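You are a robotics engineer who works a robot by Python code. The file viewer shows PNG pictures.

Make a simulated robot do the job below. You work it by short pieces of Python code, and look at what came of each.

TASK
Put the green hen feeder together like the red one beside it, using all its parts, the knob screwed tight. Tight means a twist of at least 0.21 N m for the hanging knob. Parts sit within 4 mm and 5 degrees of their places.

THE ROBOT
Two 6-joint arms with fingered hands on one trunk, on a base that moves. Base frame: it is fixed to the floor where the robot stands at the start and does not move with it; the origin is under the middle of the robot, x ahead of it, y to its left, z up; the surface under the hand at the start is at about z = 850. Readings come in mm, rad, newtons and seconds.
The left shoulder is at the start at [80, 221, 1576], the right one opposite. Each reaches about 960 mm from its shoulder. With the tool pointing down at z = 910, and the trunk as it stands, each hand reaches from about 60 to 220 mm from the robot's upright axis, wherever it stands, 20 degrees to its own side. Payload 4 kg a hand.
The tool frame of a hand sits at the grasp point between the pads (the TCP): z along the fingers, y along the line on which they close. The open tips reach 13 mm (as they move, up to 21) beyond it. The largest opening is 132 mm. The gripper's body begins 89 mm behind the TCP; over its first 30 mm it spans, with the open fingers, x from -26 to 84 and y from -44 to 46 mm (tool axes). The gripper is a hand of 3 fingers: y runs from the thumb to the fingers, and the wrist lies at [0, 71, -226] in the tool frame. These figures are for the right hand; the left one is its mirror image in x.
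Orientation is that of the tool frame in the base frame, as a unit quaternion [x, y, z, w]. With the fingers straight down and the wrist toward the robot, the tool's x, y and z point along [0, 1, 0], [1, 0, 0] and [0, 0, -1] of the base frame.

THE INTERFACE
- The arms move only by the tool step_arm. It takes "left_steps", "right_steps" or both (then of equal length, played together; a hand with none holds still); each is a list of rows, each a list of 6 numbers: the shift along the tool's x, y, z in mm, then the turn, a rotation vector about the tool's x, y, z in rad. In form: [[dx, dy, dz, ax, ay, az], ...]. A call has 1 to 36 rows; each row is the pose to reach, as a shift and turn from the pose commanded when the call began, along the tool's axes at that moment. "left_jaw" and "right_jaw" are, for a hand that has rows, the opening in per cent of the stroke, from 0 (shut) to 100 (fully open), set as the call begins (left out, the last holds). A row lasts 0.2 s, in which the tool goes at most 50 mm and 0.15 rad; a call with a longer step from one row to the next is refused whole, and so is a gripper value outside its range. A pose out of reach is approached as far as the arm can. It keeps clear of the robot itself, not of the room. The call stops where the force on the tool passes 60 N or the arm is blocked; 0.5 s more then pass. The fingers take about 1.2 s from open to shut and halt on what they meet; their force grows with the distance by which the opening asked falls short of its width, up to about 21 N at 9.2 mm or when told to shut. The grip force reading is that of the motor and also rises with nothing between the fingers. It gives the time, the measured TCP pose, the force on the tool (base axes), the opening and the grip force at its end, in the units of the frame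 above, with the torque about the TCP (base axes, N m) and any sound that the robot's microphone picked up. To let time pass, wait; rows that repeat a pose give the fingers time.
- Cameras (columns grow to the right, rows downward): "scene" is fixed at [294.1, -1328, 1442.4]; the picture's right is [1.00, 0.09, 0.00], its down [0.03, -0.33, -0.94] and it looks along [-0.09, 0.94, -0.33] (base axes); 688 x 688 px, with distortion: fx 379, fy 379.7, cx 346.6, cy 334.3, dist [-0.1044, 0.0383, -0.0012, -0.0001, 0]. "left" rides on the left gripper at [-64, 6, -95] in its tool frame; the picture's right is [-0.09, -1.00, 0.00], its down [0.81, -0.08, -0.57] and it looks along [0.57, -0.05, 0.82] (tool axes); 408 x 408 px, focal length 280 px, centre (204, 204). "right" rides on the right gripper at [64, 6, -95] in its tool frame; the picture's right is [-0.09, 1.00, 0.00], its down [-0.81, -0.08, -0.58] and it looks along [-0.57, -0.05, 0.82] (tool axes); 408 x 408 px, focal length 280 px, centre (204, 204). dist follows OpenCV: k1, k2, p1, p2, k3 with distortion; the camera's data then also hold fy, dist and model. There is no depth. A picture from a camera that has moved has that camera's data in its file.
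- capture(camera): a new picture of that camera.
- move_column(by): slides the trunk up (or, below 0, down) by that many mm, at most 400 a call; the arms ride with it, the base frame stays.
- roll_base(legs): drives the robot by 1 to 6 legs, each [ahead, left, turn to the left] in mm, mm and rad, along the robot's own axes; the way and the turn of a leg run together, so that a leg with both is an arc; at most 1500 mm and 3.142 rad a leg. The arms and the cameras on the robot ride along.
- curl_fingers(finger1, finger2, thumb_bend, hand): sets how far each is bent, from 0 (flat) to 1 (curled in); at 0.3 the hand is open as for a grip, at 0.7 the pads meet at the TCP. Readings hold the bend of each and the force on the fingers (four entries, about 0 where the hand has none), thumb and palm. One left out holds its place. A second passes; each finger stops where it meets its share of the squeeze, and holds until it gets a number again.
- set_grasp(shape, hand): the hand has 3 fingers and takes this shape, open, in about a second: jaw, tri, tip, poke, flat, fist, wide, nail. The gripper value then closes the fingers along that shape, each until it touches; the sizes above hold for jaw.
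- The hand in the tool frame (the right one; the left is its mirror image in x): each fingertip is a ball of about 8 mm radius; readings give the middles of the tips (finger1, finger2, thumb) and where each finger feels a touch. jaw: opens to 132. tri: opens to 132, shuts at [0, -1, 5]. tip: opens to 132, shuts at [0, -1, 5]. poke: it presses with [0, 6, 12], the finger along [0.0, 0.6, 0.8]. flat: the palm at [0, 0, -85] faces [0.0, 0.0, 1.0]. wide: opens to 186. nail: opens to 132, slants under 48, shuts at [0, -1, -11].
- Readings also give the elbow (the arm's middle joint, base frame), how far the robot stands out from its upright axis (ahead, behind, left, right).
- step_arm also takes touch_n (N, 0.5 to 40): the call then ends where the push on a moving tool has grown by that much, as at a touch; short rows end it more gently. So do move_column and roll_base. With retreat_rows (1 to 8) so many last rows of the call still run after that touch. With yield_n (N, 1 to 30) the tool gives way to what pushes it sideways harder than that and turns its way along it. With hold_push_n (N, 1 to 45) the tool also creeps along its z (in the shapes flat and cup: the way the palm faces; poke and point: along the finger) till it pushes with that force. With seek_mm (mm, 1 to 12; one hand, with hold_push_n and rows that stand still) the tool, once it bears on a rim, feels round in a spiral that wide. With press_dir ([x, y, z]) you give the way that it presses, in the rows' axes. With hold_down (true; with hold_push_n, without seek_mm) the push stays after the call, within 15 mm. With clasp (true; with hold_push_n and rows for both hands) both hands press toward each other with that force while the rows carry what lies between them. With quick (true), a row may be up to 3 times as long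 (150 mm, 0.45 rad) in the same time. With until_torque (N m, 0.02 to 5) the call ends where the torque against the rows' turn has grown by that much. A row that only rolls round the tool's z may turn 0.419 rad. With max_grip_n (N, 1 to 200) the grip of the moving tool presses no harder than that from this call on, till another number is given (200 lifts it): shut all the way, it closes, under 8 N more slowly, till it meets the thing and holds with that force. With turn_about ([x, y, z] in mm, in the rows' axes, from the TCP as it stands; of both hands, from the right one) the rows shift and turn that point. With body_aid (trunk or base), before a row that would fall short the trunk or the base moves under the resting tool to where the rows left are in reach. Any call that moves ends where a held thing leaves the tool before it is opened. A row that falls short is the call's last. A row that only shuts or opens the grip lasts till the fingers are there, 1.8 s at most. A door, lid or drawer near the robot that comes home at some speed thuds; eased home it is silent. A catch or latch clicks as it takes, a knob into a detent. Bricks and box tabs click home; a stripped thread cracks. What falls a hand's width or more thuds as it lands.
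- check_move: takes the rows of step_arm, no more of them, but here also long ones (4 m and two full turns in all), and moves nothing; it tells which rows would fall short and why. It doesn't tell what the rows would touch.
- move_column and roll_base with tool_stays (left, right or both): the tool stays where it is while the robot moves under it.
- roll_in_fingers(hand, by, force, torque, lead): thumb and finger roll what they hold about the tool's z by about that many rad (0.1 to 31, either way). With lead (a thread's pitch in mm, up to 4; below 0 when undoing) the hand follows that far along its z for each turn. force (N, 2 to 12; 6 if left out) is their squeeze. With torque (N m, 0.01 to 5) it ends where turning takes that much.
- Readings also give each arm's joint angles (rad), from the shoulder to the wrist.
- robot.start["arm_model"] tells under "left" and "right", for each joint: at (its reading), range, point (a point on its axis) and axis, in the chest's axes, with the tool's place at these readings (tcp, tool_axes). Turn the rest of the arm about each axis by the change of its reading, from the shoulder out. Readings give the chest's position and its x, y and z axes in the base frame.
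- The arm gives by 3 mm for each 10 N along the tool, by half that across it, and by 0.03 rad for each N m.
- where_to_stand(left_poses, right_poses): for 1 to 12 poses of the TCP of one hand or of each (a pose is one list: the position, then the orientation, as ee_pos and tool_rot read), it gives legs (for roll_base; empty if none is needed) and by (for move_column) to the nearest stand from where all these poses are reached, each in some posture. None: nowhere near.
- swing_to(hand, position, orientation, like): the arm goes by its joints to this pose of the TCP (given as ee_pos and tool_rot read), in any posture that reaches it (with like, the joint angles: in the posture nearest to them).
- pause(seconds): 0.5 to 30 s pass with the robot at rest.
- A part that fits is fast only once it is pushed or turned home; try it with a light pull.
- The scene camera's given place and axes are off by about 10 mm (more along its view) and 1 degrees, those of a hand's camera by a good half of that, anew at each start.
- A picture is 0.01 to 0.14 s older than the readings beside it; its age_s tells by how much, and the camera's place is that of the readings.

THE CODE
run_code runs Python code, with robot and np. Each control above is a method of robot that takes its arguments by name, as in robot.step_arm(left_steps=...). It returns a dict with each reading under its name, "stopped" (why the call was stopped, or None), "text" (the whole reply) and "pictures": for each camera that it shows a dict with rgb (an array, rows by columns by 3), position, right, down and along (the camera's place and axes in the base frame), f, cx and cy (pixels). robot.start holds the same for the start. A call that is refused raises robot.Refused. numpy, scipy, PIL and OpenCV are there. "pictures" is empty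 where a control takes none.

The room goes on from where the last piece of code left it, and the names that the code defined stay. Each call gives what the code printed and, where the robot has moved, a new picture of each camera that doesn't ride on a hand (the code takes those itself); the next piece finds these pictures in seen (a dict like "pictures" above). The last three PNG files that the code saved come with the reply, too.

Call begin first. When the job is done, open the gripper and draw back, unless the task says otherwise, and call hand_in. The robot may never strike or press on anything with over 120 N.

Request:
begin()

```text
The code runs in /workdir/runs/start0.
t: 0.0
left_ee_pos: [728.1, 221.4, 1070.8]
left_tool_rot: [0.685, 0.685, 0.175, 0.175]
left_wrist_force: [-0.3, -0.4, -0.4]
left_ft_torque: [0.02, -0.01, -0.03]
left_gripper_width: 132.0
left_grip_force: 0.0
left_shape: jaw
left_bend: [0.3, 0.3, 0.3]
left_finger forces: [0.0, 0.0, 0.0, 0.0, 0.0, 0.1]
left_fingertips: [[-12.0, 73.1, 4.8], [12.3, 73.5, 4.8], [-0.1, -75.5, 3.4]]
left_joint angles: [0.0, 0.637, 0.0, 1.066, 0.0, -1.901, 0.0]
left_elbow: [334.4, 221.4, 1297.3]
right_ee_pos: [671.9, -126.8, 1068.9]
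right_tool_rot: [0.707, 0.707, -0.001, 0.0]
right_wrist_force: [-0.2, -0.2, 0.2]
right_ft_torque: [-0.02, -0.02, -0.01]
right_gripper_width: 131.5
right_grip_force: 0.1
right_shape: jaw
right_bend: [0.3, 0.3, 0.3]
right_finger forces: [0.0, 0.0, 0.0, 0.0, 0.0, 0.1]
right_fingertips: [[12.1, 73.9, 5.0], [-12.6, 73.7, 5.2], [-0.1, -75.1, 4.0]]
right_joint angles: [-0.141, 1.033, 0.0, 0.293, 0.099, -2.016, 0.152]
right_elbow: [420.1, -176.4, 1419.5]
trunk travel left (down, up): [-829.0, 11.0]
robot x, y, heading: [-1.4, -1.5, 0.001]
stands out: [807.0, 290.0, 293.0, 301.0]
chest position: [6.8, 0.6, 1576.9]
chest axes: [[1.0, 0.0, -0.0039], [0.0, 1.0, -0.0003], [0.0039, 0.0003, 1.0]]
at 0 s; pictures: scene
```

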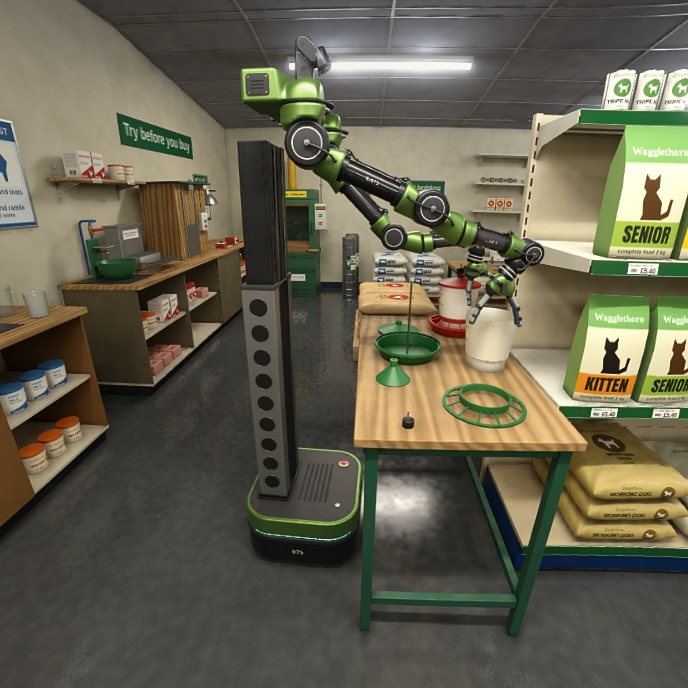

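```python
from PIL import Image
import cv2, json
def save(p,name,scale=1,crop=None):
    im=Image.fromarray(np.asarray(p['rgb']).astype(np.uint8))
    if crop: im=im.crop(crop)
    if scale!=1: im=im.resize((int(im.width*scale),int(im.height*scale)),Image.LANCZOS)
    im.save(name)
print(robot.start.keys())
print(robot.start['arm_model'])
S=robot.start['pictures']['scene']
print({k:v for k,v in S.items() if k!='rgb'})
save(S,'scene_crop.png',4,(340,240,600,460))
for h in ['left','right']:
    r=robot.capture(camera=h)
    p=r['pictures'][h]
    print({k:v for k,v in p.items() if k!='rgb'})
    save(p,h+'.png',2)
print(r['text'])
```

```text
dict_keys(['stopped', 'text', 't', 'left_ee_pos', 'left_tool_rot', 'left_wrist_force', 'left_ft_torque', 'left_gripper_width', 'left_grip_force', 'left_shape', 'left_bend', 'left_finger forces', 'left_fingertips', 'left_joint angles', 'left_elbow', 'right_ee_pos', 'right_tool_rot', 'right_wrist_force', 'right_ft_torque', 'right_gripper_width', 'right_grip_force', 'right_shape', 'right_bend', 'right_finger forces', 'right_fingertips', 'right_joint angles', 'right_elbow', 'trunk travel left (down, up)', 'robot x, y, heading', 'stands out', 'chest position', 'chest axes', 'pictures', 'arm_model'])
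{'left': {'at': [0.0, 0.63739, 0.0, 1.06727, 0.0, -1.89979, 0.0], 'range': [[-1.8675, 1.8675], [-1.15192, 2.16421], [0.0, 0.0], [0.03491, 2.56563], [-2.86234, 2.86234], [-2.00713, 2.00713], [-3.00197, 3.00197]], 'point': [[73.4, 220.4, 104.1], [73.8, 220.4, 0.5], [141.1, 220.4, -89.6], [328.5, 220.5, -277.3], [442.2, 220.5, -299.8], [672.5, 220.4, -267.9], [659.2, 220.5, -336.6]], 'axis': [[-0.0039, -0.0003, 1.0], [0.0, -1.0, -0.0003], [0.0, 0.0, 0.0], [0.0, -1.0, -0.0003], [-0.9905, 0.0001, -0.1373], [0.0, -1.0, -0.0003], [0.1901, -0.0003, 0.9818]], 'slides': [False, False, False, False, False, False, False], 'tcp': [720.2, 220.5, -499.5], 'tool_axes': [[0.0001, 1.0, 0.0003], [0.8743, -0.0002, 0.4854], [0.4854, 0.0002, -0.8743]]}, 'right': {'at': [-0.14137, 1.03306, 0.0, 0.29304, 0.10001, -2.01533, 0.15202], 'range': [[-1.8675, 1.8675], [-1.15192, 2.16421], [0.0, 0.0], [0.03491, 2.56563], [-2.86234, 2.86234], [-2.00713, 2.00713], [-3.00197, 3.00197]], 'point': [[73.4, -221.3, 104.0], [73.8, -221.3, 0.4], [169.7, -207.6, -56.9], [412.5, -173.1, -157.8], [508.8, -159.4, -220.7], [732.4, -127.6, -276.2], [687.7, -127.6, -330.1]], 'axis': [[0.0039, 0.0003, -1.0], [0.1409, -0.99, 0.0003], [0.0, 0.0, 0.0], [0.1409, -0.99, 0.0003], [0.9615, 0.1368, -0.2385], [0.1167, -0.9885, -0.0967], [-0.6382, 0.0, -0.7698]], 'slides': [False, False, False, False, False, False, False], 'tcp': [663.0, -127.6, -502.2], 'tool_axes': [[-0.0001, 1.0, 0.0001], [1.0, 0.0001, 0.0059], [0.0059, 0.0001, -1.0]]}}
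{'position': array([  294.1, -1328. ,  1442.4]), 'right': array([0.9956, 0.094 , 0.    ]), 'down': array([ 0.0313, -0.3314, -0.943 ]), 'along': array([-0.0886,  0.9388, -0.3329]), 'f': 379.0, 'cx': 346.6, 'cy': 334.3, 'fy': 379.7, 'dist': array([-1.044e-01,  3.830e-02, -1.200e-03, -1.000e-04,  0.000e+00]), 'model': 'radial', 'age_s': 0.06}
{'position': array([ 687.7,  157.1, 1157.1]), 'right': array([-0.8743, -0.0911, -0.4768]), 'down': array([-0.3405,  0.8151,  0.4687]), 'along': array([ 0.3459,  0.5721, -0.7437]), 'f': 279.5, 'cx': 204.0, 'cy': 204.0, 'age_s': 0.031}
{'position': array([ 676.2,  -64.4, 1162.7]), 'right': array([ 0.9958, -0.0919, -0.0015]), 'down': array([-0.0742, -0.8147,  0.5751]), 'along': array([-0.054 , -0.5726, -0.818 ]), 'f': 279.5, 'cx': 204.0, 'cy': 204.0, 'age_s': 0.047}
taken
at 0 s; pictures: scene_crop.png, left.png, right.png
```

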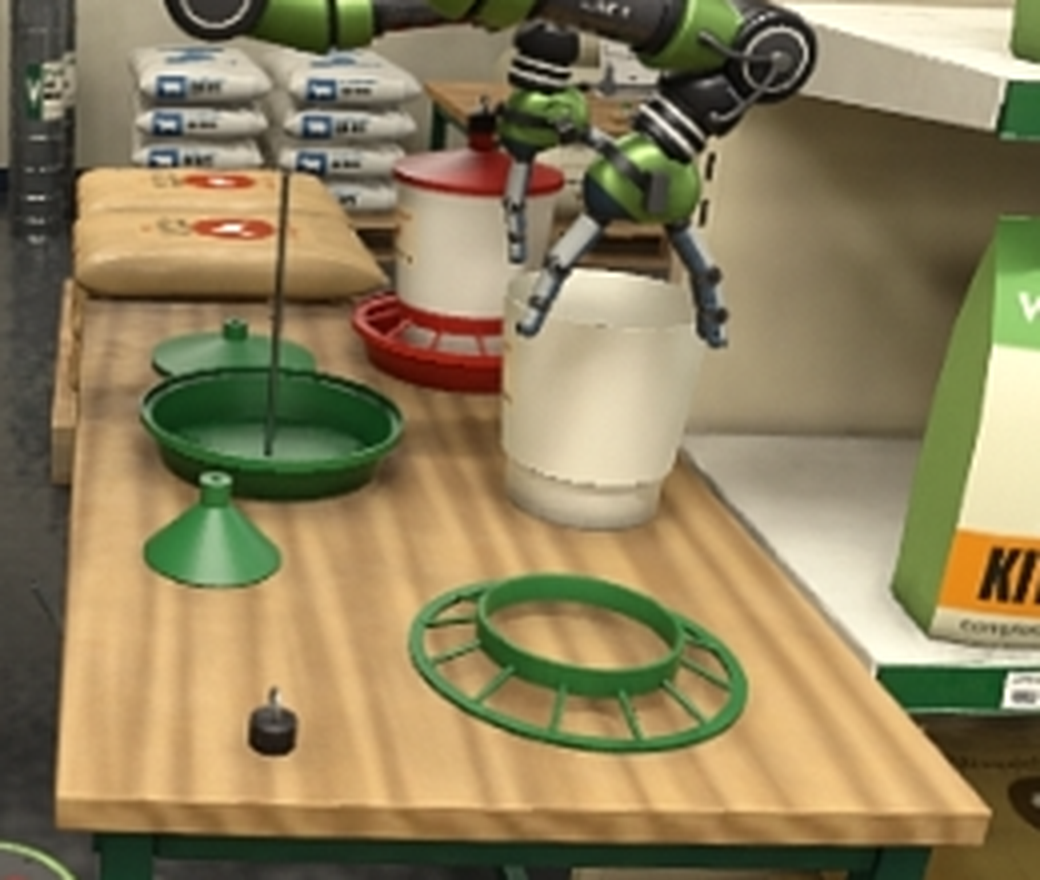

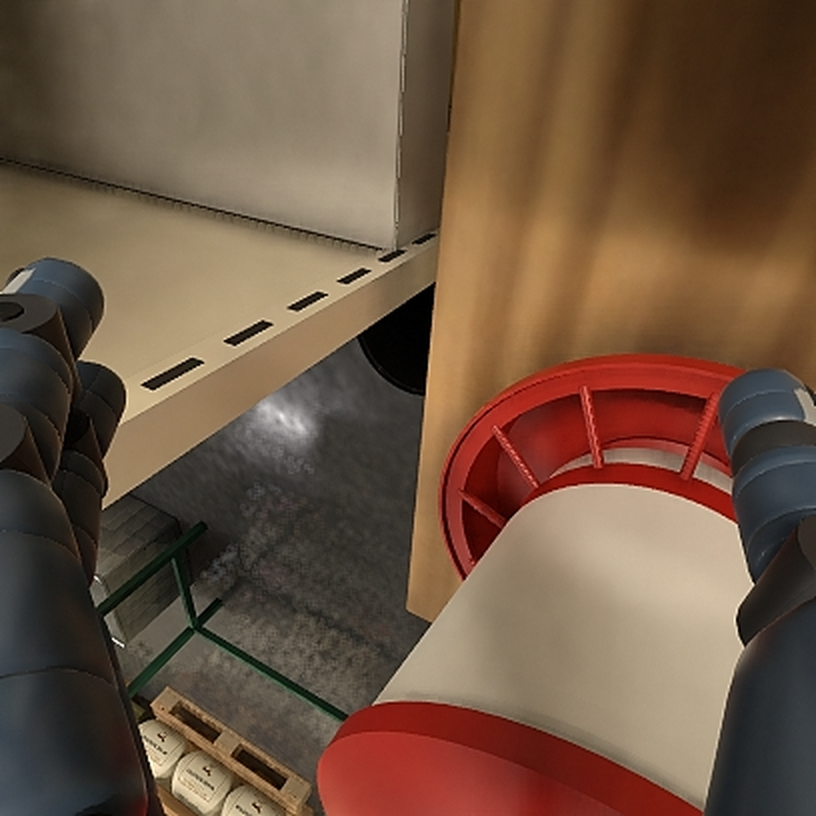

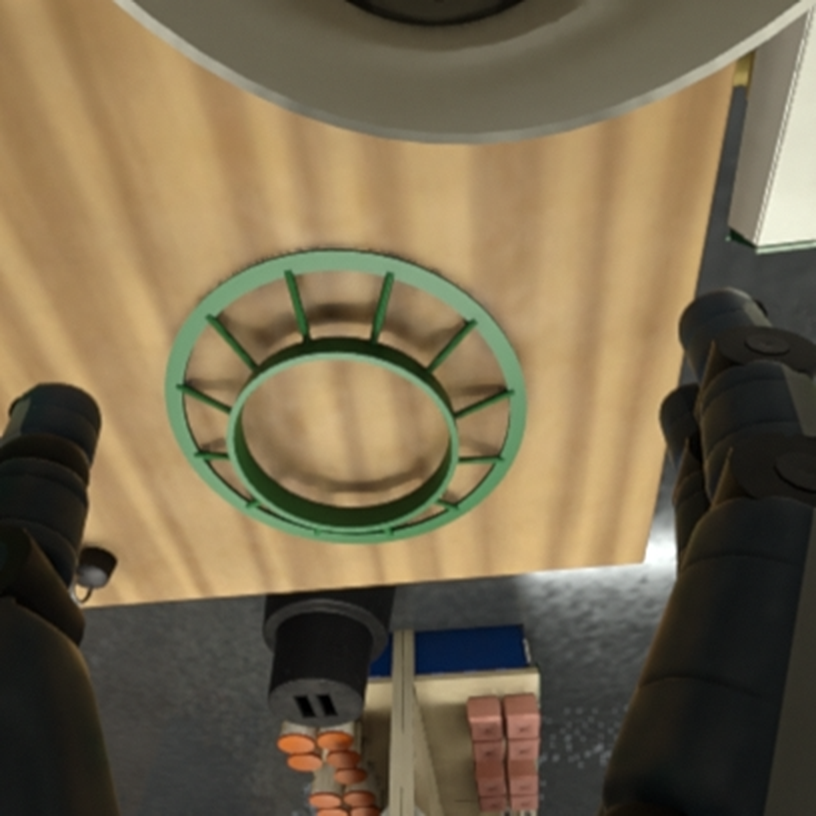

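```python
from scipy.spatial.transform import Rotation as Rot
np.set_printoptions(precision=3,suppress=True,linewidth=160)
def ray(p,u,v):
    fx=p['f']; fy=p.get('fy',fx)
    if 'dist' in p and p['dist'] is not None:
        K=np.array([[fx,0,p['cx']],[0,fy,p['cy']],[0,0,1.]])
        xy=cv2.undistortPoints(np.array([[[u,v]]],float),K,np.array(p['dist'],float))[0,0]
    else: xy=[(u-p['cx'])/fx,(v-p['cy'])/fy]
    d=xy[0]*np.array(p['right'])+xy[1]*np.array(p['down'])+np.array(p['along'])
    return np.array(p['position'],float),d/np.linalg.norm(d)
def onz(p,u,v,z):
    o,d=ray(p,u,v); return o+d*(z-o[2])/d[2]
def proj(p,P):
    P=np.atleast_2d(np.array(P,float))-np.array(p['position'])
    c=np.stack([P@np.array(p['right']),P@np.array(p['down']),P@np.array(p['along'])],1)
    fx=p['f']; fy=p.get('fy',fx)
    if 'dist' in p and p['dist'] is not None:
        K=np.array([[fx,0,p['cx']],[0,fy,p['cy']],[0,0,1.]])
        return cv2.projectPoints(c,np.zeros(3),np.zeros(3),K,np.array(p['dist'],float))[0][:,0]
    return np.stack([c[:,0]/c[:,2]*fx+p['cx'],c[:,1]/c[:,2]*fy+p['cy']],1)
def sc(u,v,z): return onz(S,340+u/4,240+v/4,z)
for n,(u,v,z) in dict(knob=(273,740,850),cone=(212,553,850),rodbase=(268,453,855),panL=(140,412,900),panR=(404,420,900),lidL=(152,360,860),lidR=(315,360,860),hopL=(507,495,850),hopR=(660,500,850),gL=(410,635,855),gR=(748,690,855),t1=(57,797,850),t2=(990,813,850),t3=(85,300,850),redL=(353,320,900)).items():
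    print(n,sc(u,v,z))
# heights
def height(p,u,v,xy):
    o,d=ray(p,u,v); t=((np.array(xy)-o[:2])@d[:2])/(d[:2]@d[:2]); return o+t*d
print('rodtop',height(S,340+286/4,240+170/4,sc(268,453,855)[:2]))
print('hoptop',height(S,340+600/4,240+295/4,sc(585,497,850)[:2]))
print('conetop',height(S,340+216/4,240+478/4,sc(212,553,850)[:2]))
print('knobtop',height(S,340+274/4,240+688/4,sc(273,742,850)[:2]))
```

```text
knob [ 381.228 -403.695  850.   ]
cone [ 344.077 -107.09   850.   ]
rodbase [405.545 120.223 855.   ]
panL [273.868 107.441 900.   ]
panR [538.259 108.872 900.   ]
lidL [282.515 389.708 860.   ]
lidR [477.197 408.085 860.   ]
hopL [633.333  44.446 850.   ]
hopR [781.488  44.042 850.   ]
gL [ 497.442 -252.247  855.   ]
gR [ 740.776 -319.903  855.   ]
t1 [ 234.857 -484.692  850.   ]
t2 [ 854.773 -462.509  850.   ]
t3 [186.632 666.261 850.   ]
redL [523.579 444.949 900.   ]
rodtop [ 407.589  120.063 1147.534]
hoptop [ 698.972   48.643 1052.48 ]
conetop [ 344.438 -107.105  922.172]
knobtop [ 379.14  -406.074  893.525]
at 0 s; pictures: none, as the robot has not moved
```

```python
from scipy.optimize import least_squares
AM=robot.start['arm_model']
last=robot.start
def Rq(q): return Rot.from_quat(q).as_matrix()
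def fk_chest(h,q,pts=False):
    m=AM[h]; R=np.eye(3); t=np.zeros(3); P=[]
    for i in range(7):
        p=np.array(m['point'][i]); P.append(R@p+t)
        if i==2: continue
        a=np.array(m['axis'][i]); a=a/np.linalg.norm(a)
        Ri=Rot.from_rotvec(a*(q[i]-m['at'][i])).as_matrix()
        t=R@(p-Ri@p)+t; R=R@Ri
    T=np.array(m['tool_axes']).T
    if pts: return np.array(P+[R@np.array(m['tcp'])+t])
    return R@np.array(m['tcp'])+t, R@T
def chest(r=None):
    r=r or last
    return np.array(r['chest position']),np.array(r['chest axes']).T
def fk(h,q,ch=None):
    c,C=ch or chest(); p,R=fk_chest(h,q); return c+C@p-np.array([0,0,5.5]),C@R
def ik(h,p,R,q0=None,ch=None,n=12):
    m=AM[h]; idx=[0,1,3,4,5,6]
    lo=np.array([m['range'][i][0] for i in idx]); hi=np.array([m['range'][i][1] for i in idx])
    def full(x): q=np.zeros(7); q[idx]=x; return q
    def res(x):
        pp,RR=fk(h,full(x),ch); return np.r_[(pp-p)/200,Rot.from_matrix(RR@R.T).as_rotvec()]
    sols=[]; rng=np.random.default_rng(0)
    starts=[np.clip(np.array(q0)[idx],lo+1e-3,hi-1e-3)] if q0 is not None else [rng.uniform(lo,hi)*0.8+0.1*(lo+hi) for _ in range(n)]
    for s in starts:
        o=least_squares(res,s,bounds=(lo,hi),max_nfev=40)
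        e=np.linalg.norm(o.fun)
        if q0 is not None: return full(o.x),e
        if e<2e-3 and not any(np.abs(full(o.x)-z).max()<0.05 for z in sols): sols.append(full(o.x))
    return sols
for h in ['left','right']:
    print(fk(h,last[h+'_joint angles']),last[h+'_ee_pos'])
def Rzy(z,y):
    z=np.array(z,float); z/=np.linalg.norm(z); y=np.array(y,float); y=y-z*(y@z); y/=np.linalg.norm(y)
    return np.stack([np.cross(y,z),y,z],1)
def Rdown(deg): a=np.radians(deg); return Rzy([0,0,-1],[np.cos(a),np.sin(a),0])
import time
t0=time.time()
for a in [0,90,180,-90]:
    print(a,ik('right',np.array([406,115,1200.]),Rdown(a),n=6))
print(time.time()-t0)
```

```text
(array([ 724.291,  220.95 , 1068.222]), array([[ 0.   ,  0.878,  0.479],
       [ 1.   , -0.   , -0.   ],
       [-0.   ,  0.479, -0.878]])) [728.1, 221.4, 1070.8]
(array([ 667.714, -127.631, 1066.644]), array([[-0.   ,  1.   ,  0.001],
       [ 1.   ,  0.   , -0.001],
       [-0.001,  0.001, -1.   ]])) [671.9, -126.8, 1068.9]
0 []
90 []
180 [array([-0.922,  0.289,  0.   ,  2.022,  2.588,  1.802,  0.649])]
-90 [array([-0.683,  0.285,  0.   ,  2.028,  0.536, -1.791,  2.516]), array([-0.683,  0.285,  0.   ,  2.027, -2.605,  1.791, -0.626])]
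1.4093401432037354
at 0 s; pictures: none, as the robot has not moved
```

```python
def fk(h,q,ch=None):
    c,C=ch or chest(); p,R=fk_chest(h,q); return c+C@p+np.array([4,0,-3.]),C@R
def upd(r):
    global last
    if 'left_ee_pos' in r and 'right_ee_pos' in r:
        d=dict(last); d.update(r); last=d
    else:
        d=dict(last); d.update({k:v for k,v in r.items() if k not in('pictures',)}); last=d
    return r
def pose(h): return np.array(last[h+'_ee_pos'],float),Rq(last[h+'_tool_rot'])
def rows_to(h,p,R=None,step=30,ang=0.1,frm=None,n=None):
    p0,R0=frm or pose(h)
    if R is None: R=R0
    d=R0.T@(np.array(p,float)-p0); rv=Rot.from_matrix(R0.T@R).as_rotvec()
    n=n or max(1,int(np.ceil(max(np.linalg.norm(d)/step,np.linalg.norm(rv)/ang))))
    return [list(map(float,np.r_[d,rv]*(i+1)/n)) for i in range(n)]
def st(h,r=None):
    r=r or last
    p,R=pose(h)
    print(h,'t',r.get('t'),'pos',p,'z',R[:,2],'y',R[:,1],'F',r[h+'_wrist_force'],'T',r[h+'_ft_torque'],'w',r[h+'_gripper_width'],'gf',r[h+'_grip_force'],'stop',r.get('stopped'))
def goto(h,p,R=None,step=30,ang=0.1,jaw=None,quiet=False,**kw):
    rows=rows_to(h,p,R,step,ang)
    assert len(rows)<=36,len(rows)
    a={h+'_steps':rows}
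    if jaw is not None: a[h+'_jaw']=jaw
    r=upd(robot.step_arm(**a,**kw))
    if not quiet: st(h)
    return r
def pathok(h,p,R=None,q0=None,frm=None,n=8,verbose=True):
    p0,R0=frm or pose(h); q=np.array(last[h+'_joint angles']) if q0 is None else q0
    if R is None: R=R0
    worst=0
    for row in rows_to(h,p,R,frm=(p0,R0),n=n):
        q,e=ik(h,p0+R0@np.array(row[:3]),R0@Rot.from_rotvec(row[3:]).as_matrix(),q0=q); worst=max(worst,e)
    if verbose: print('path err',round(worst,4),'q',q)
    return worst,q
CAM={'right':(np.array([64,6,-95.]),np.array([-0.57,-0.05,0.82])),'left':(np.array([-64,6,-95.]),np.array([0.57,-0.05,0.82]))}
pics={}
def snap(h,name,scale=2,show=True):
    r=robot.capture(camera=h); p=dict(r['pictures'][h])
    if h!='scene': p['tp'],p['tR']=pose(h); p['h']=h
    pics[name]=p
    if show: save(p,name+'.png',scale)
    return p
def Rtilt(h,az,tilt,cam_up=True):
    """tool z tilted from straight down toward azimuth az (deg); y horizontal; camera on the upper side if cam_up"""
    a=np.radians(az); t=np.radians(tilt)
    hv=np.array([np.cos(a),np.sin(a),0]); z=hv*np.sin(t)+np.array([0,0,-np.cos(t)])
    up=hv*np.cos(t)+np.array([0,0,np.sin(t)])
    x=up*(1 if (h=='right')==cam_up else -1)
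    return np.stack([x,np.cross(z,x),z],1)
for h,p in [('right',[406,115,920]),('right',[406,115,1240]),('right',[344,-107,915])]:
  for az in [0,45,90]:
    for cu,tilt in [(True,55),(False,30)]:
        print(h,p,az,cu,[s.round(2) for s in ik(h,np.array(p,float),Rtilt(h,az,tilt,cu),n=5)])
```

```text
right [406, 115, 920] 0 True [array([-1.09, -0.13,  0.  ,  1.37,  2.04,  0.3 ,  0.07])]
right [406, 115, 920] 0 False [array([-1.1 ,  0.25,  0.  ,  1.12, -0.72, -1.83, -0.3 ]), array([-1.1 ,  0.25,  0.  ,  1.12,  2.43,  1.83,  2.84])]
right [406, 115, 920] 45 True [array([-0.57, -0.16,  0.  ,  1.4 ,  1.24, -0.93,  0.33])]
right [406, 115, 920] 45 False [array([-1.01, -0.03,  0.  ,  1.47, -0.85, -1.25, -0.95]), array([-1.01, -0.03,  0.  ,  1.47,  2.29,  1.25,  2.19])]
right [406, 115, 920] 90 True []
right [406, 115, 920] 90 False [array([-0.73, -0.1 ,  0.  ,  1.54, -0.25, -0.62, -2.08])]
right [406, 115, 1240] 0 True [array([-1.09, -0.1 ,  0.  ,  2.31, -0.3 , -1.13,  2.26]), array([-1.09, -0.1 ,  0.  ,  2.31,  2.85,  1.12, -0.88])]
right [406, 115, 1240] 0 False []
right [406, 115, 1240] 45 True [array([-0.57, -0.13,  0.  ,  2.34,  0.87, -1.45,  1.24])]
right [406, 115, 1240] 45 False [array([-1.01,  0.17,  0.  ,  2.22, -0.85, -1.91, -1.65]), array([-1.01,  0.17,  0.  ,  2.22,  2.29,  1.91,  1.49])]
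right [406, 115, 1240] 90 True []
right [406, 115, 1240] 90 False []
right [344, -107, 915] 0 True [array([-0.52, -0.63,  0.  ,  1.68,  1.79, -0.25,  0.08])]
right [344, -107, 915] 0 False [array([-0.9 , -0.35,  0.  ,  1.74,  2.36,  1.71,  2.68])]
right [344, -107, 915] 45 True [array([ 0.36, -0.39,  0.  ,  1.56,  1.  , -1.7 , -0.1 ])]
right [344, -107, 915] 45 False [array([-0.57, -0.56,  0.  ,  1.87, -0.82, -0.85, -1.17]), array([-0.57, -0.56,  0.  ,  1.87,  2.32,  0.84,  1.97])]
right [344, -107, 915] 90 True []
right [344, -107, 915] 90 False [array([-0.  , -0.47,  0.  ,  1.82, -2.5 ,  0.68, -0.17])]
at 0 s; pictures: none, as the robot has not moved
```

```python
OBS={'rod':(406,118,4,850,1150),'pan':(406,112,135,850,903),'hopper':(705,45,100,850,1055),'red':(650,450,135,850,920),'red2':(650,450,105,850,1130),'redk':(650,450,20,850,1185),
     'cone':(344,-107,62,850,925),'lid':(380,400,100,850,900),'grille':(620,-286,126,850,895),'knob':(381,-404,18,850,895)}
def dcyl(P,o):
    x,y,r,z0,z1=o
    dr=np.hypot(P[:,0]-x,P[:,1]-y)-r; dz=np.maximum(z0-P[:,2],P[:,2]-z1)
    return np.where((dr>0)&(dz>0),np.hypot(np.maximum(dr,0),np.maximum(dz,0)),np.maximum(dr,dz))
def body(h,q,half=75,ch=None):
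    c,C=ch or chest(); P=fk_chest(h,q,True); P=c+P@C.T+np.array([4,0,-3.]); p,R=fk(h,q,ch); s=1 if h=='right' else -1
    sp=[]
    for a,b,r in [(P[1],P[3],60),(P[3],P[5],55),(P[5],p+R@np.array([0,0,-125]),48)]:
        for t in np.linspace(0,1,8): sp.append(np.r_[a+(b-a)*t,r])
    for l,r in [([0,0,-120],48),([64*s,6,-100],24)]: sp.append(np.r_[p+R@np.array(l),r])
    for t in np.linspace(0,1,5):
        for x,sg in[(14,1),(-14,1),(0,-1)]:
            sp.append(np.r_[p+R@np.array([x,sg*(32+(half-32)*min(1,t*1.4)),-85+90*t]),12])
    return np.array(sp)
def clear(h,q,skip=(),half=75,ch=None):
    B=body(h,q,half,ch); out={}
    for n,o in OBS.items():
        if n in skip: continue
        out[n]=(dcyl(B[:,:3],o)-B[:,3]).min()
    if 'table' not in skip: out['table']=(B[:,2]-B[:,3]-850).min()
    out['shelf']=(880-B[:,0]-B[:,3]).min()
    oh='left' if h=='right' else 'right'
    O=body(oh,np.array(last[oh+'_joint angles']))
    out['other']=(np.linalg.norm(B[:,None,:3]-O[None,:,:3],axis=2)-B[:,None,3]-O[None,:,3]).min()
    n=min(out,key=out.get); return round(out[n]),n
def pathok(h,p,R=None,q0=None,frm=None,n=8,verbose=True,skip=(),half=75):
    p0,R0=frm or pose(h); q=np.array(last[h+'_joint angles']) if q0 is None else q0
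    if R is None: R=R0
    worst=0; cl=(1e9,''); jump=0
    for row in rows_to(h,p,R,frm=(p0,R0),n=n):
        q2,e=ik(h,p0+R0@np.array(row[:3]),R0@Rot.from_rotvec(row[3:]).as_matrix(),q0=q); worst=max(worst,e); jump=max(jump,np.abs(q2-q).max()); q=q2
        cl=min(cl,clear(h,q,skip,half))
    if verbose: print('path err',round(worst,4),'jump',round(jump,2),'clear',cl,'q',q)
    return worst,q,cl
def campose(h,R,target,dist):
    c,a=CAM[h]; a=a/np.linalg.norm(a); return np.array(target,float)-R@a*dist-R@c
for h in ['left','right']: print(clear(h,np.array(last[h+'_joint angles'])))
pathok('left',[690,230,1260],Rzy([0.8,0,-0.6],[1,0,1]))
for az in [30,45,60]:
    R=Rtilt('right',az,38); p=campose('right',R,[705,45,900],380); print(az,p); pathok('right',p,R)
```

```text
(68, 'hopper')
(53, 'hopper')
path err 0.0624 jump 0.15 clear (71, 'hopper') q [ 0.019  0.39   0.     1.901  0.005 -2.007 -0.016]
30 [ 700.153   27.188 1164.671]
path err 0.0907 jump 0.33 clear (18, 'hopper') q [-0.217  0.488  0.     1.434  0.856 -1.538  1.162]
45 [ 704.928   26.54  1164.671]
path err 0.0832 jump 0.33 clear (29, 'hopper') q [-0.171  0.594  0.     1.256  0.938 -1.723  0.924]
60 [ 709.708   27.151 1164.671]
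path err 0.066 jump 0.22 clear (38, 'hopper') q [-0.148  0.738  0.     1.003  0.942 -1.884  0.666]
at 0 s; pictures: none, as the robot has not moved
```

```python
Rl=Rzy([0.88,0,-0.47],[1,0,1]); pl=[700,230,1260]
pathok('left',pl,Rl)
goto('left',pl,Rl)
R1=Rzy([0.75,0,-0.66],[1,0,1]); p1=[700,-127,1200]
pathok('right',p1,R1)
goto('right',p1,R1)
R=Rtilt('right',40,42); p=campose('right',R,[705,45,900],400); print(p); w,q,cl=pathok('right',p,R)
if w<0.02 and cl[0]>20:
    goto('right',p,R)
snap('right','r1'); snap('left','l1');
```

```text
path err 0.0 jump 0.16 clear (70, 'hopper') q [ 0.02   0.353  0.     1.925  0.008 -1.896 -0.016]
left t 3.0 pos [ 699.1  229.1 1260.4] z [ 0.881  0.    -0.473] y [0.473 0.    0.881] F [-0.1, 0.3, -0.2] T [-0.05, -0.04, -0.01] w 132.0 gf 0.2 stop None
path err 0.2466 jump 0.71 clear (58, 'hopper') q [-0.188  0.441  0.     1.7   -0.031 -1.993  0.174]
right t 3.8 pos [ 670.6 -126.5 1069.2] z [ 0.003 -0.    -1.   ] y [ 1.    -0.001  0.003] F [0.1, 0.8, 0.3] T [0.0, 0.02, 0.03] w 131.5 gf 0.1 stop None
[ 687.927   12.395 1182.93 ]
path err 0.1431 jump 0.55 clear (31, 'hopper') q [-0.154  0.485  0.     1.466  0.962 -1.684  1.006]
at 4 s; pictures: scene, r1.png, l1.png
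```

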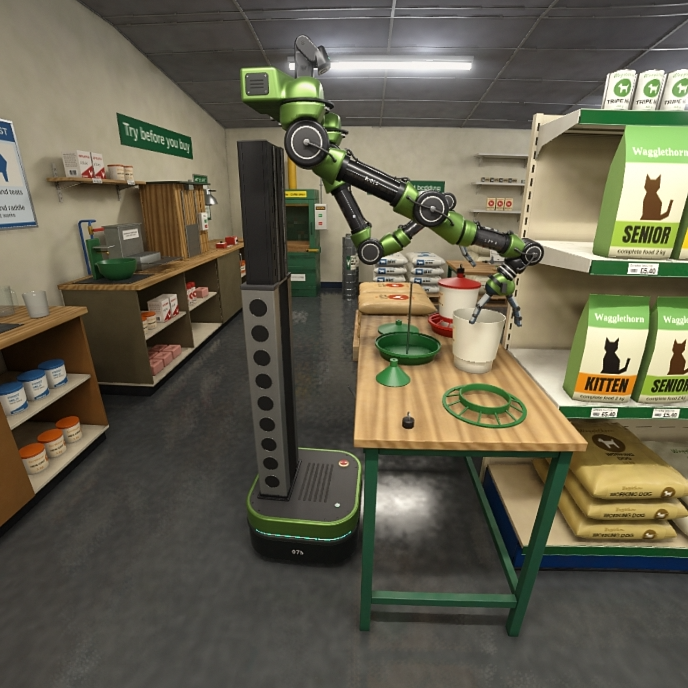

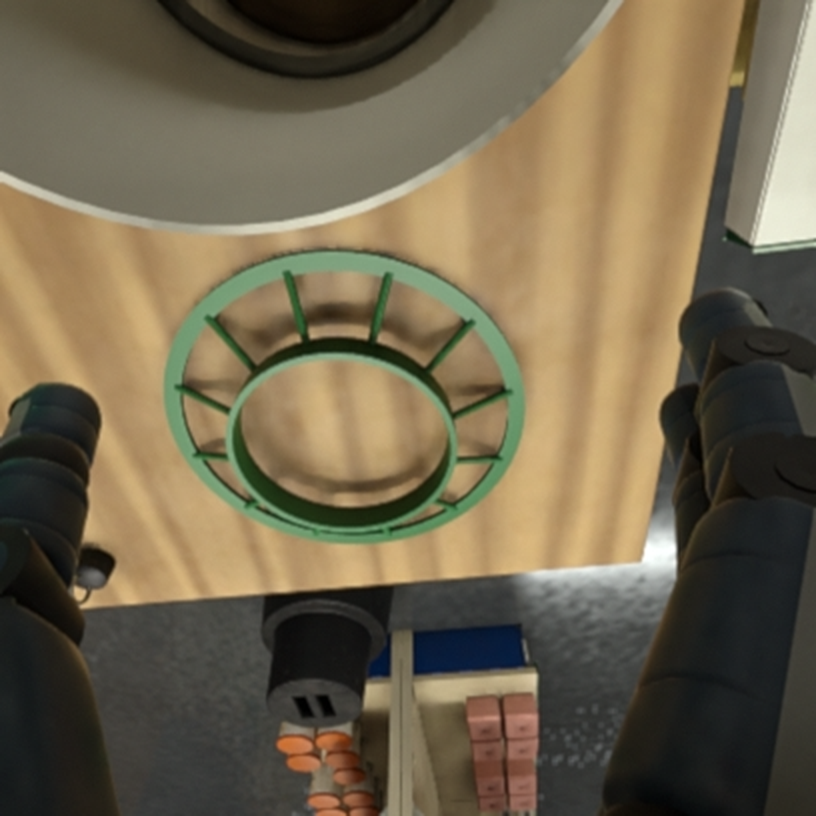

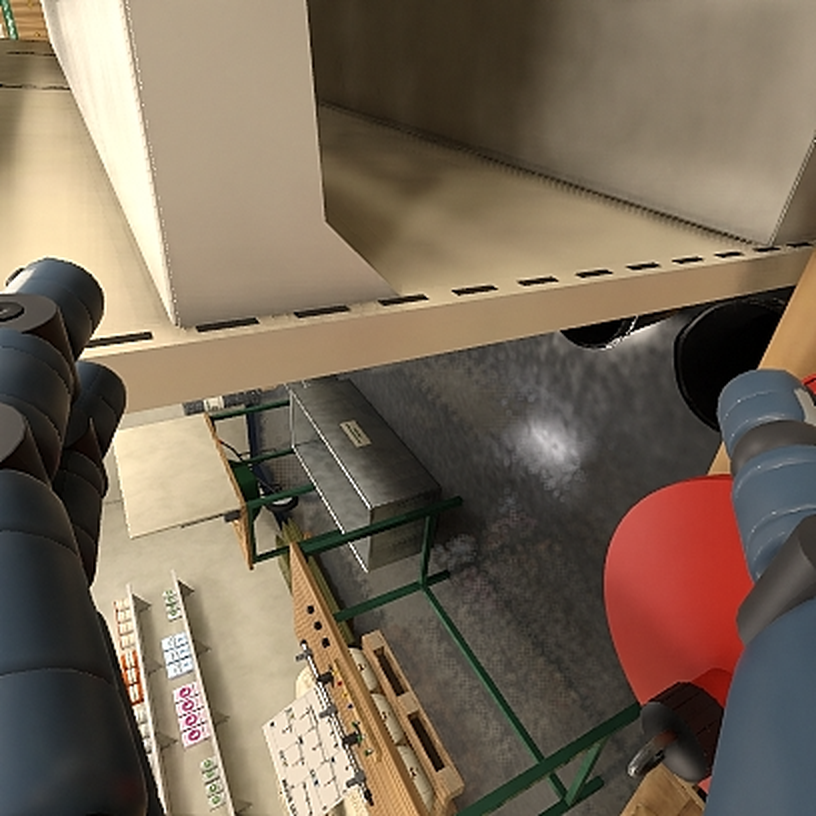

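```python
print(last['text'])
p=snap('scene','s1',show=False)
a=Image.fromarray(S['rgb']).crop((400,240,560,400)).resize((640,640),Image.LANCZOS)
b=Image.fromarray(p['rgb']).crop((400,240,560,400)).resize((640,640),Image.LANCZOS)
im=Image.new('RGB',(1280,640)); im.paste(a,(0,0)); im.paste(b,(640,0)); im.save('cmp.png')
```

```text
t: 3.8
left_ee_pos: [698.8, 229.5, 1260.2]
left_tool_rot: [0.607, 0.607, 0.363, 0.362]
left_wrist_force: [-1.3, -0.3, 0.6]
left_ft_torque: [0.0, 0.0, 0.01]
left_gripper_width: 132.0
left_grip_force: 0.1
left_shape: jaw
left_bend: [0.3, 0.3, 0.3]
left_finger forces: [0.0, 0.1, 0.0, 0.0, 0.0, 0.1]
left_fingertips: [[-12.0, 73.1, 4.8], [12.3, 73.5, 4.8], [-0.1, -75.5, 3.4]]
left_joint angles: [0.017, 0.349, 0.0, 1.932, 0.005, -1.899, -0.016]
left_elbow: [244.5, 227.3, 1239.3]
right_ee_pos: [670.6, -126.5, 1069.2]
right_tool_rot: [0.708, 0.707, 0.001, 0.001]
right_wrist_force: [0.1, 0.8, 0.3]
right_ft_torque: [0.0, 0.02, 0.03]
right_gripper_width: 131.5
right_grip_force: 0.1
right_shape: jaw
right_bend: [0.3, 0.3, 0.3]
right_finger forces: [0.1, 0.0, 0.1, 0.1, 0.0, 0.1]
right_fingertips: [[12.1, 73.9, 5.0], [-12.6, 73.7, 5.2], [-0.1, -75.1, 4.0]]
right_joint angles: [-0.141, 1.026, 0.0, 0.305, 0.099, -2.016, 0.154]
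right_elbow: [419.3, -172.8, 1415.4]
right hand out of reach, approached as far as the arm can: row 1 (row 1: joint 5 at its end (1 is at the shoulder); short by 14.0 mm and 0.087 rad)
right joints allow a turn about the tool's z of: [0.175, -0.524]
trunk travel left (down, up): [-829.0, 11.0]
robot x, y, heading: [-1.4, -1.5, 0.001]
stands out: [800.0, 290.0, 294.0, 301.0]
chest position: [6.3, -0.4, 1575.5]
chest axes: [[1.0, 0.0, -0.0035], [0.0, 1.0, -0.0003], [0.0035, 0.0003, 1.0]]
at 4 s; pictures: cmp.png
```

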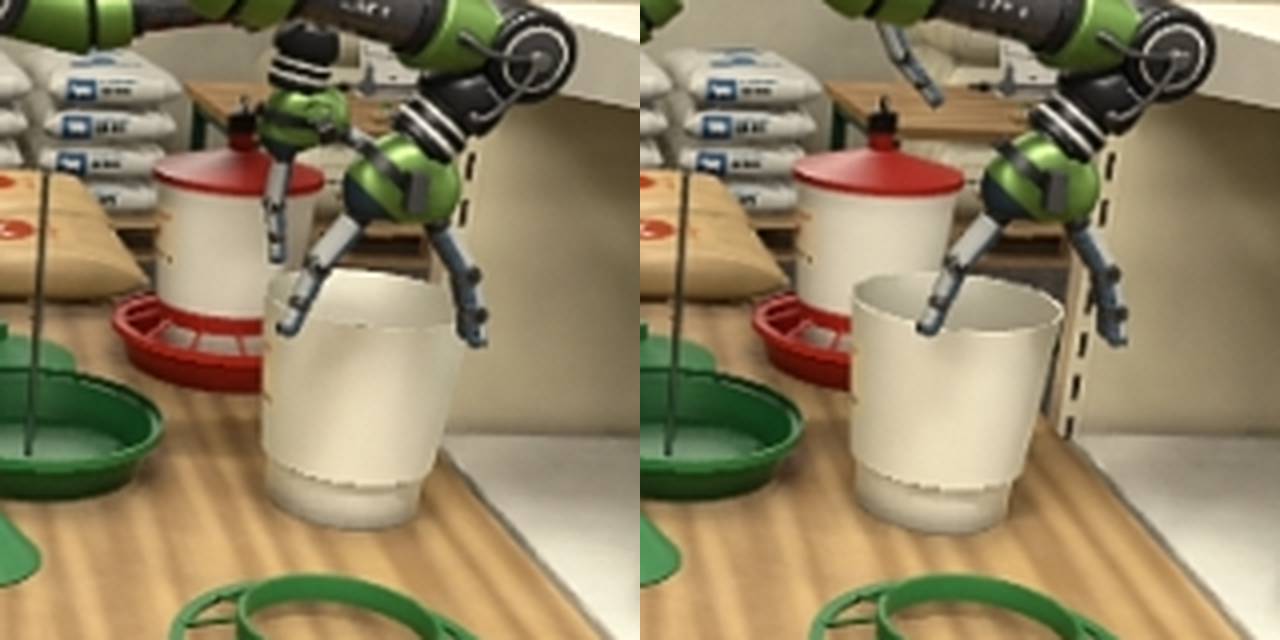

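```python
def tri(obs):
    A=np.zeros((3,3)); b=np.zeros(3); rs=[ray(p,u,v) for p,u,v in obs]
    for o,d in rs: M=np.eye(3)-np.outer(d,d); A+=M; b+=M@o
    X=np.linalg.solve(A,b); return X,[round(float(np.linalg.norm(np.cross(X-o,d))),1) for o,d in rs]
print('shelf corner',tri([(pics['s1'],559,407),(pics['r1'],377,124)]))
print('hopper',onz(pics['s1'],400+(932-640)/4,240+505/4,850))
OBS['hopper']=(655,15,102,850,1055)
def qnow(h): return np.array(last[h+'_joint angles'])
def jcheck(h,qs,skip=(),half=75,n=12,verbose=True):
    q=qnow(h); cl=(1e9,'')
    for q1 in qs:
        for t in np.linspace(0,1,n)[1:]: cl=min(cl,clear(h,q+(q1-q)*t,skip,half))
        q=q1
    if verbose: print('jclear',cl)
    return cl
def jgo(h,q1,step=35,ang=0.11,jaw=None,quiet=False):
    q0=qnow(h); q1=np.array(q1,float)
    ts=np.linspace(0,1,200); Ps=[fk(h,q0+(q1-q0)*t) for t in ts]
    cost=np.r_[0,np.cumsum([max(np.linalg.norm(b[0]-a[0])/step,Rot.from_matrix(a[1].T@b[1]).magnitude()/ang,np.abs(q1-q0).max()/199/0.2) for a,b in zip(Ps[:-1],Ps[1:])])]
    n=max(1,int(np.ceil(cost[-1]))); tt=np.interp(np.linspace(0,cost[-1],n+1),cost,ts)
    i=0
    while i<n:
        p0,R0=fk(h,q0+(q1-q0)*tt[i]); rows=[]
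        for t in tt[i+1:i+25]:
            p,R=fk(h,q0+(q1-q0)*t); rows.append(list(map(float,np.r_[R0.T@(p-p0),Rot.from_matrix(R0.T@R).as_rotvec()])))
        a={h+'_steps':rows}
        if jaw is not None: a[h+'_jaw']=jaw
        r=upd(robot.step_arm(**a)); i+=len(rows)
        warn(r)
        if r['stopped'] or 'out of reach' in r['text']: break
    if not quiet: st(h); print('  q',qnow(h),'want',q1)
    return r
def warn(r):
    for l in r['text'].split('\n'):
        k=l.split(':')[0]
        if k in robot.start or 'joints allow' in l: continue
        print('  >>',l)
def goto(h,p,R=None,step=30,ang=0.1,jaw=None,quiet=False,**kw):
    rows=rows_to(h,p,R,step,ang)
    assert len(rows)<=36,len(rows)
    a={h+'_steps':rows}
    if jaw is not None: a[h+'_jaw']=jaw
    r=upd(robot.step_arm(**a,**kw)); warn(r)
    if not quiet: st(h)
    return r
R=Rtilt('right',40,42); p=campose('right',R,[655,15,900],420); print(p)
q1,e=ik('right',p,R,q0=[-0.154,0.485,0,1.466,0.962,-1.684,1.006]); print(q1,e); jcheck('right',[q1])
```

```text
shelf corner (array([ 890.001, -207.622,  812.428]), [3.0, 3.0])
hopper [652.774  22.311 850.   ]
[ 636.653  -19.979 1202.747]
[-0.104  0.362  0.     1.721  0.999 -1.795  1.092] 4.5259387788176274e-15
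jclear (-14, 'hopper')
at 4 s; pictures: none, as the robot has not moved
```

```python
for qm in [[-0.141,0.55,0,1.5,0.1,-1.95,0.15],[-0.141,0.45,0,1.75,0.1,-1.95,0.15],[-0.141,0.6,0,1.6,0.3,-1.95,0.3]]:
    qm=np.array(qm); print(fk('right',qm)[0]); jcheck('right',[qm]); jcheck('right',[qm,q1])
```

```text
[ 736.809 -118.88  1188.73 ]
jclear (22, 'hopper')
jclear (22, 'hopper')
[ 713.691 -122.157 1232.961]
jclear (22, 'hopper')
jclear (22, 'hopper')
[ 749.76   -82.973 1267.513]
jclear (17, 'hopper')
jclear (17, 'hopper')
at 4 s; pictures: none, as the robot has not moved
```

```python
jgo('right',[-0.2,0.45,0,1.75,0.1,-1.95,0.15])
jcheck('right',[q1])
jgo('right',q1)
snap('right','r2');
```

```text
right t 6.8 pos [ 701.3  -83.2 1239.2] z [ 0.791  0.161 -0.59 ] y [ 0.601 -0.028  0.799] F [-0.7, 0.5, 0.1] T [0.01, 0.02, -0.04] w 131.5 gf 0.1 stop None
  q [-0.202  0.443  0.     1.773  0.103 -1.967  0.155] want [-0.2   0.45  0.    1.75  0.1  -1.95  0.15]
jclear (102, 'hopper')
right t 9.5 pos [ 637.7  -18.7 1202.8] z [ 0.511  0.433 -0.742] y [ 0.645 -0.765 -0.002] F [1.5, 0.3, -1.1] T [0.03, 0.02, 0.01] w 131.5 gf 0.0 stop None
  q [-0.103  0.365  0.     1.712  0.998 -1.794  1.082] want [-0.104  0.362  0.     1.721  0.999 -1.795  1.092]
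at 9 s; pictures: scene, r2.png
```

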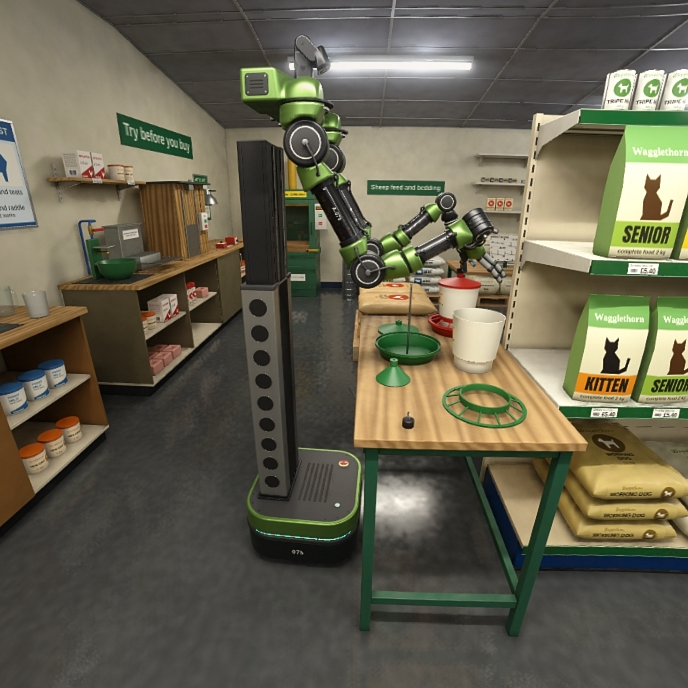

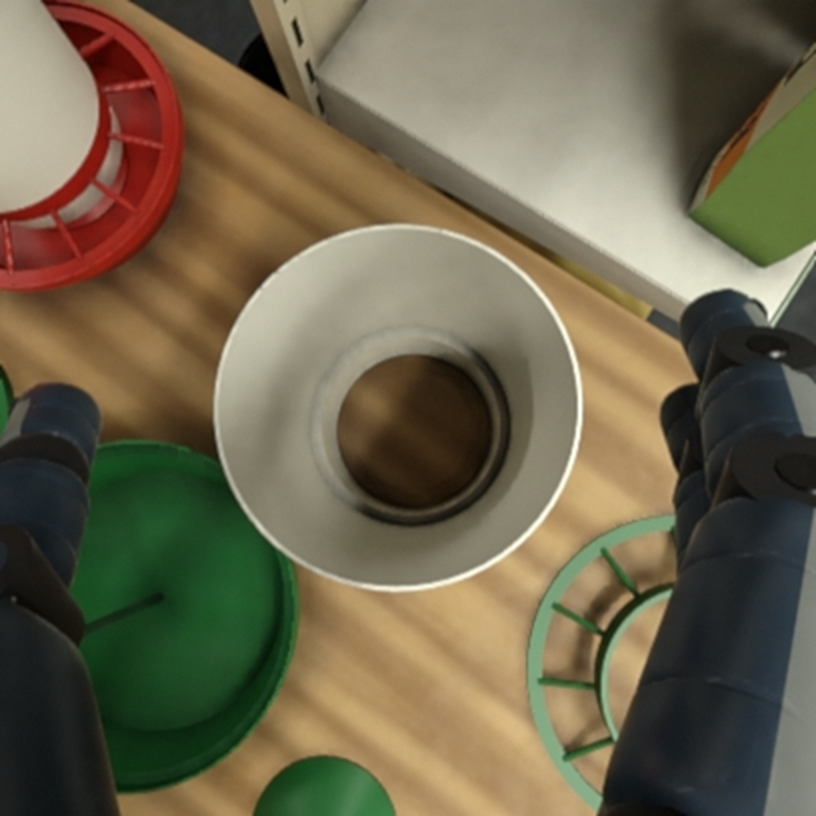

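```python
def look(h,target,dist,az,tilt,name,cam_up=True,minclear=25,show=True,scale=2):
    R=Rtilt(h,az,tilt,cam_up); p=campose(h,R,target,dist)
    w,q,cl=pathok(h,p,R)
    if w<0.01 and cl[0]>=minclear:
        goto(h,p,R,step=40,ang=0.12); return snap(h,name,show=show,scale=scale)
    print('NOT moved',p)
look('right',[440,130,880],470,50,48,'r3')
look('right',[400,-110,880],380,30,45,'r4')
look('right',[450,-330,880],380,0,45,'r5');
```

```text
path err 0.0 jump 0.09 clear (58, 'rod') q [-0.376 -0.119  0.     2.346  1.011 -1.731  1.2  ]
right t 11.6 pos [ 400.1   57.4 1227.1] z [ 0.479  0.563 -0.674] y [ 0.763 -0.647  0.002] F [0.1, 0.1, -0.2] T [-0.01, -0.03, 0.01] w 131.5 gf 0.1 stop None
path err 0.0 jump 0.11 clear (79, 'rod') q [ 0.336 -0.487  0.     2.389  1.056 -1.879  0.776]
right t 14.0 pos [ 370.8 -142.2 1139.3] z [ 0.612  0.359 -0.704] y [ 0.506 -0.863 -0.   ] F [-0.5, 0.2, -0.3] T [0.0, -0.01, -0.02] w 131.5 gf 0.1 stop None
path err 0.0 jump 0.09 clear (199, 'cone') q [ 0.866 -0.31   0.     2.268  1.073 -1.911  0.824]
  >> right hand out of reach, approached as far as the arm can: row 1 (row 1: the arm would meet the robot's body; short by 31.0 mm and 0.087 rad)
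right t 14.6 pos [ 372.5 -145.7 1138.9] z [ 0.613  0.354 -0.706] y [ 0.497 -0.868 -0.003] F [-0.9, 0.8, 0.5] T [-0.03, 0.04, 0.02] w 131.5 gf 0.0 stop None
at 15 s; pictures: scene, r3.png, r4.png, r5.png
```

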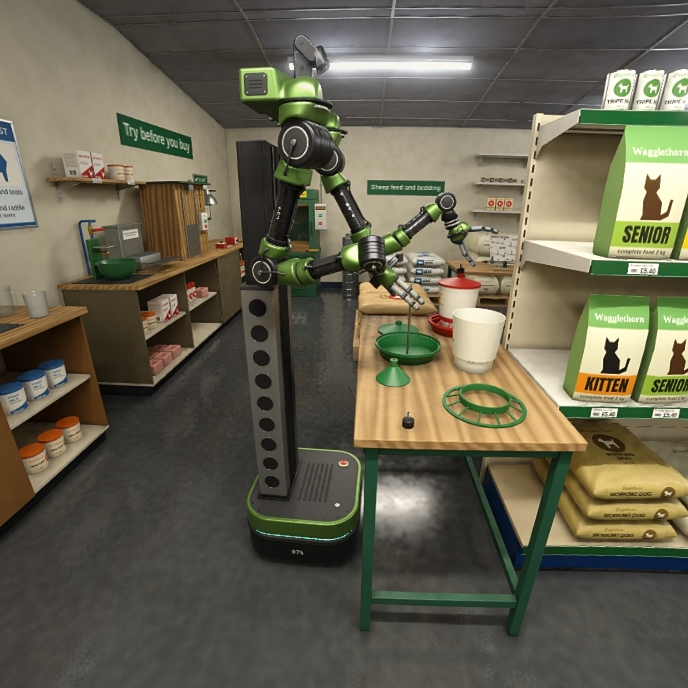

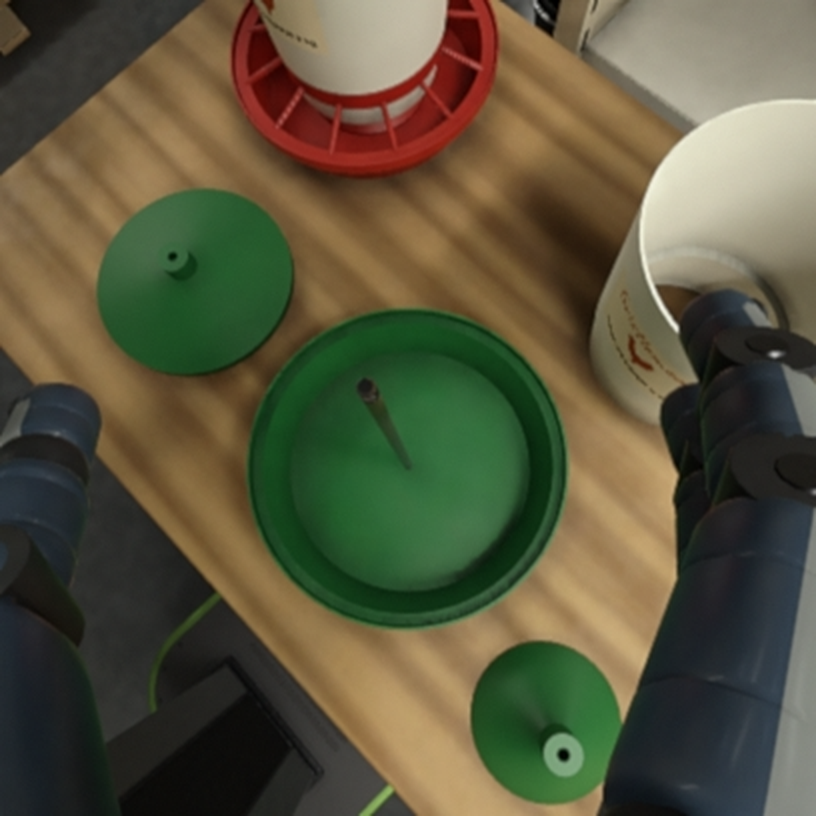

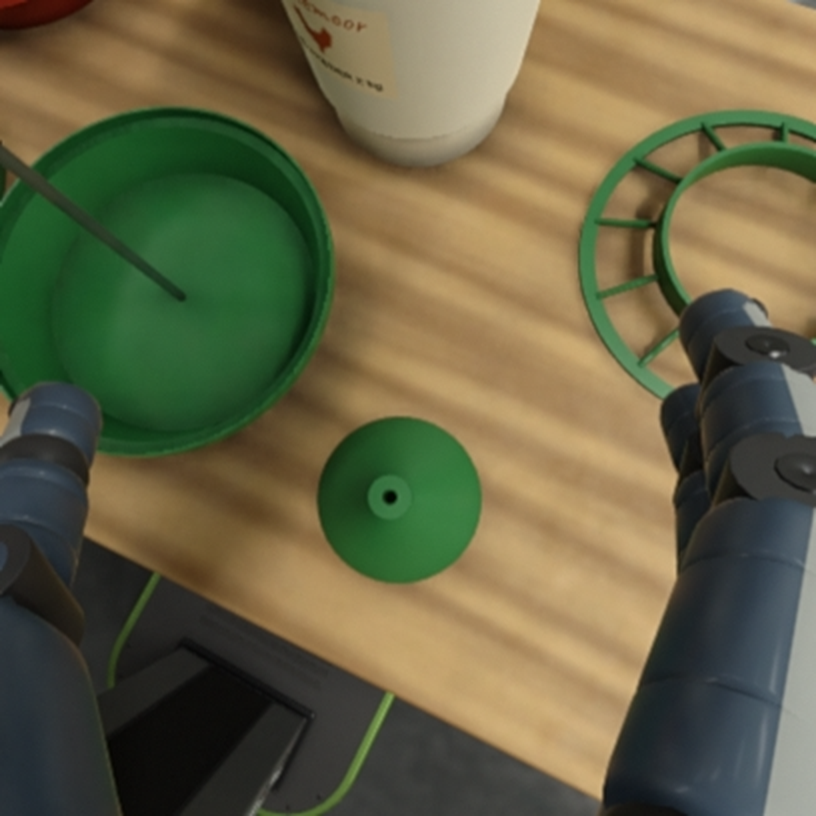

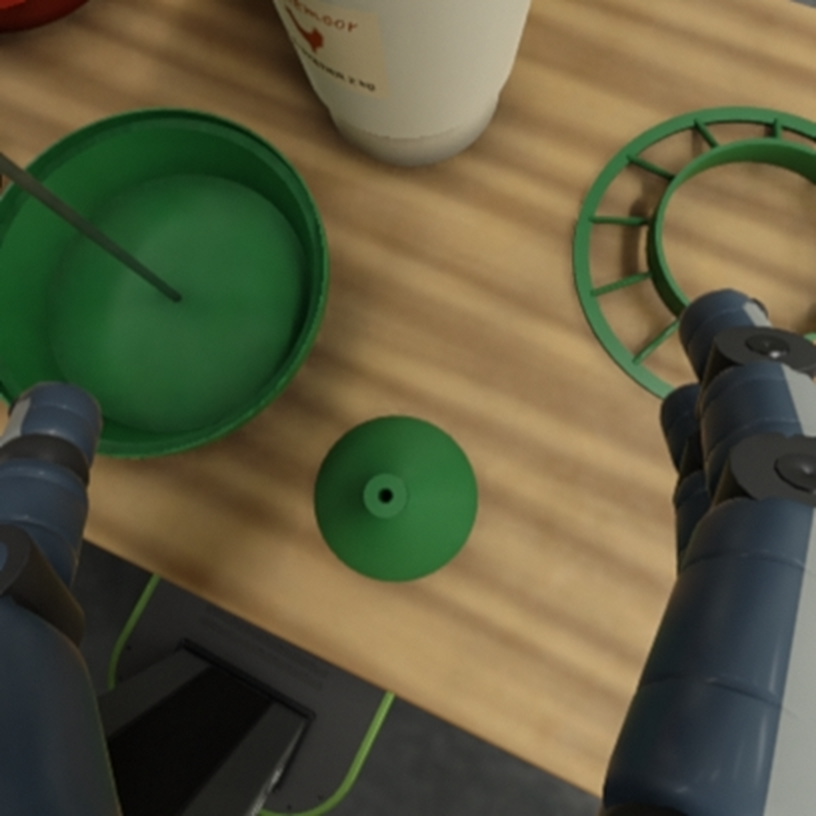

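```python
r=upd(robot.roll_base(legs=[[-120,0,0]])); warn(r); st('right'); print(last['robot x, y, heading'],last['chest position'])
look('right',[430,-330,880],380,0,45,'r5')
look('right',[560,-280,880],400,20,42,'r6')
look('right',[400,0,900],420,45,70,'r7');
```

```text
right t 16.7 pos [ 255.8 -146.9 1138.7] z [ 0.613  0.353 -0.707] y [ 0.498 -0.867 -0.001] F [0.7, -0.4, -0.6] T [0.05, 0.02, 0.04] w 131.5 gf 0.0 stop None
[-118.5, -0.2, 0.0] [-113.5, 0.2, 1576.4]
path err 0.0 jump 0.06 clear (199, 'cone') q [ 0.634 -0.11   0.     2.098  1.018 -1.742  0.959]
  >> right hand out of reach, approached as far as the arm can: row 1 (row 1: the arm would meet the robot's body; short by 39.0 mm and 0.087 rad)
right t 17.2 pos [ 252.3 -146.3 1138.9] z [ 0.615  0.354 -0.705] y [ 0.497 -0.868 -0.003] F [-0.1, -0.7, 0.5] T [0.02, -0.01, -0.02] w 131.5 gf 0.0 stop None
path err 0.0 jump 0.13 clear (201, 'hopper') q [ 0.418  0.353  0.     1.609  1.025 -1.865  0.901]
right t 20.2 pos [ 534.7 -303.6 1164.7] z [ 0.629  0.229 -0.743] y [ 0.344 -0.939  0.001] F [0.5, -0.1, -0.9] T [0.0, 0.02, 0.0] w 131.5 gf 0.1 stop None
path err 0.0 jump 0.11 clear (199, 'cone') q [ 0.463 -0.353  0.     2.084  1.351 -2.004  0.288]
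right t 22.4 pos [ 287.4 -132.8 1148.4] z [ 0.664  0.662 -0.348] y [ 0.705 -0.709 -0.004] F [0.1, -0.7, -0.3] T [0.02, 0.02, -0.01] w 131.5 gf 0.0 stop None
at 22 s; pictures: scene, r5.png, r6.png, r7.png
```

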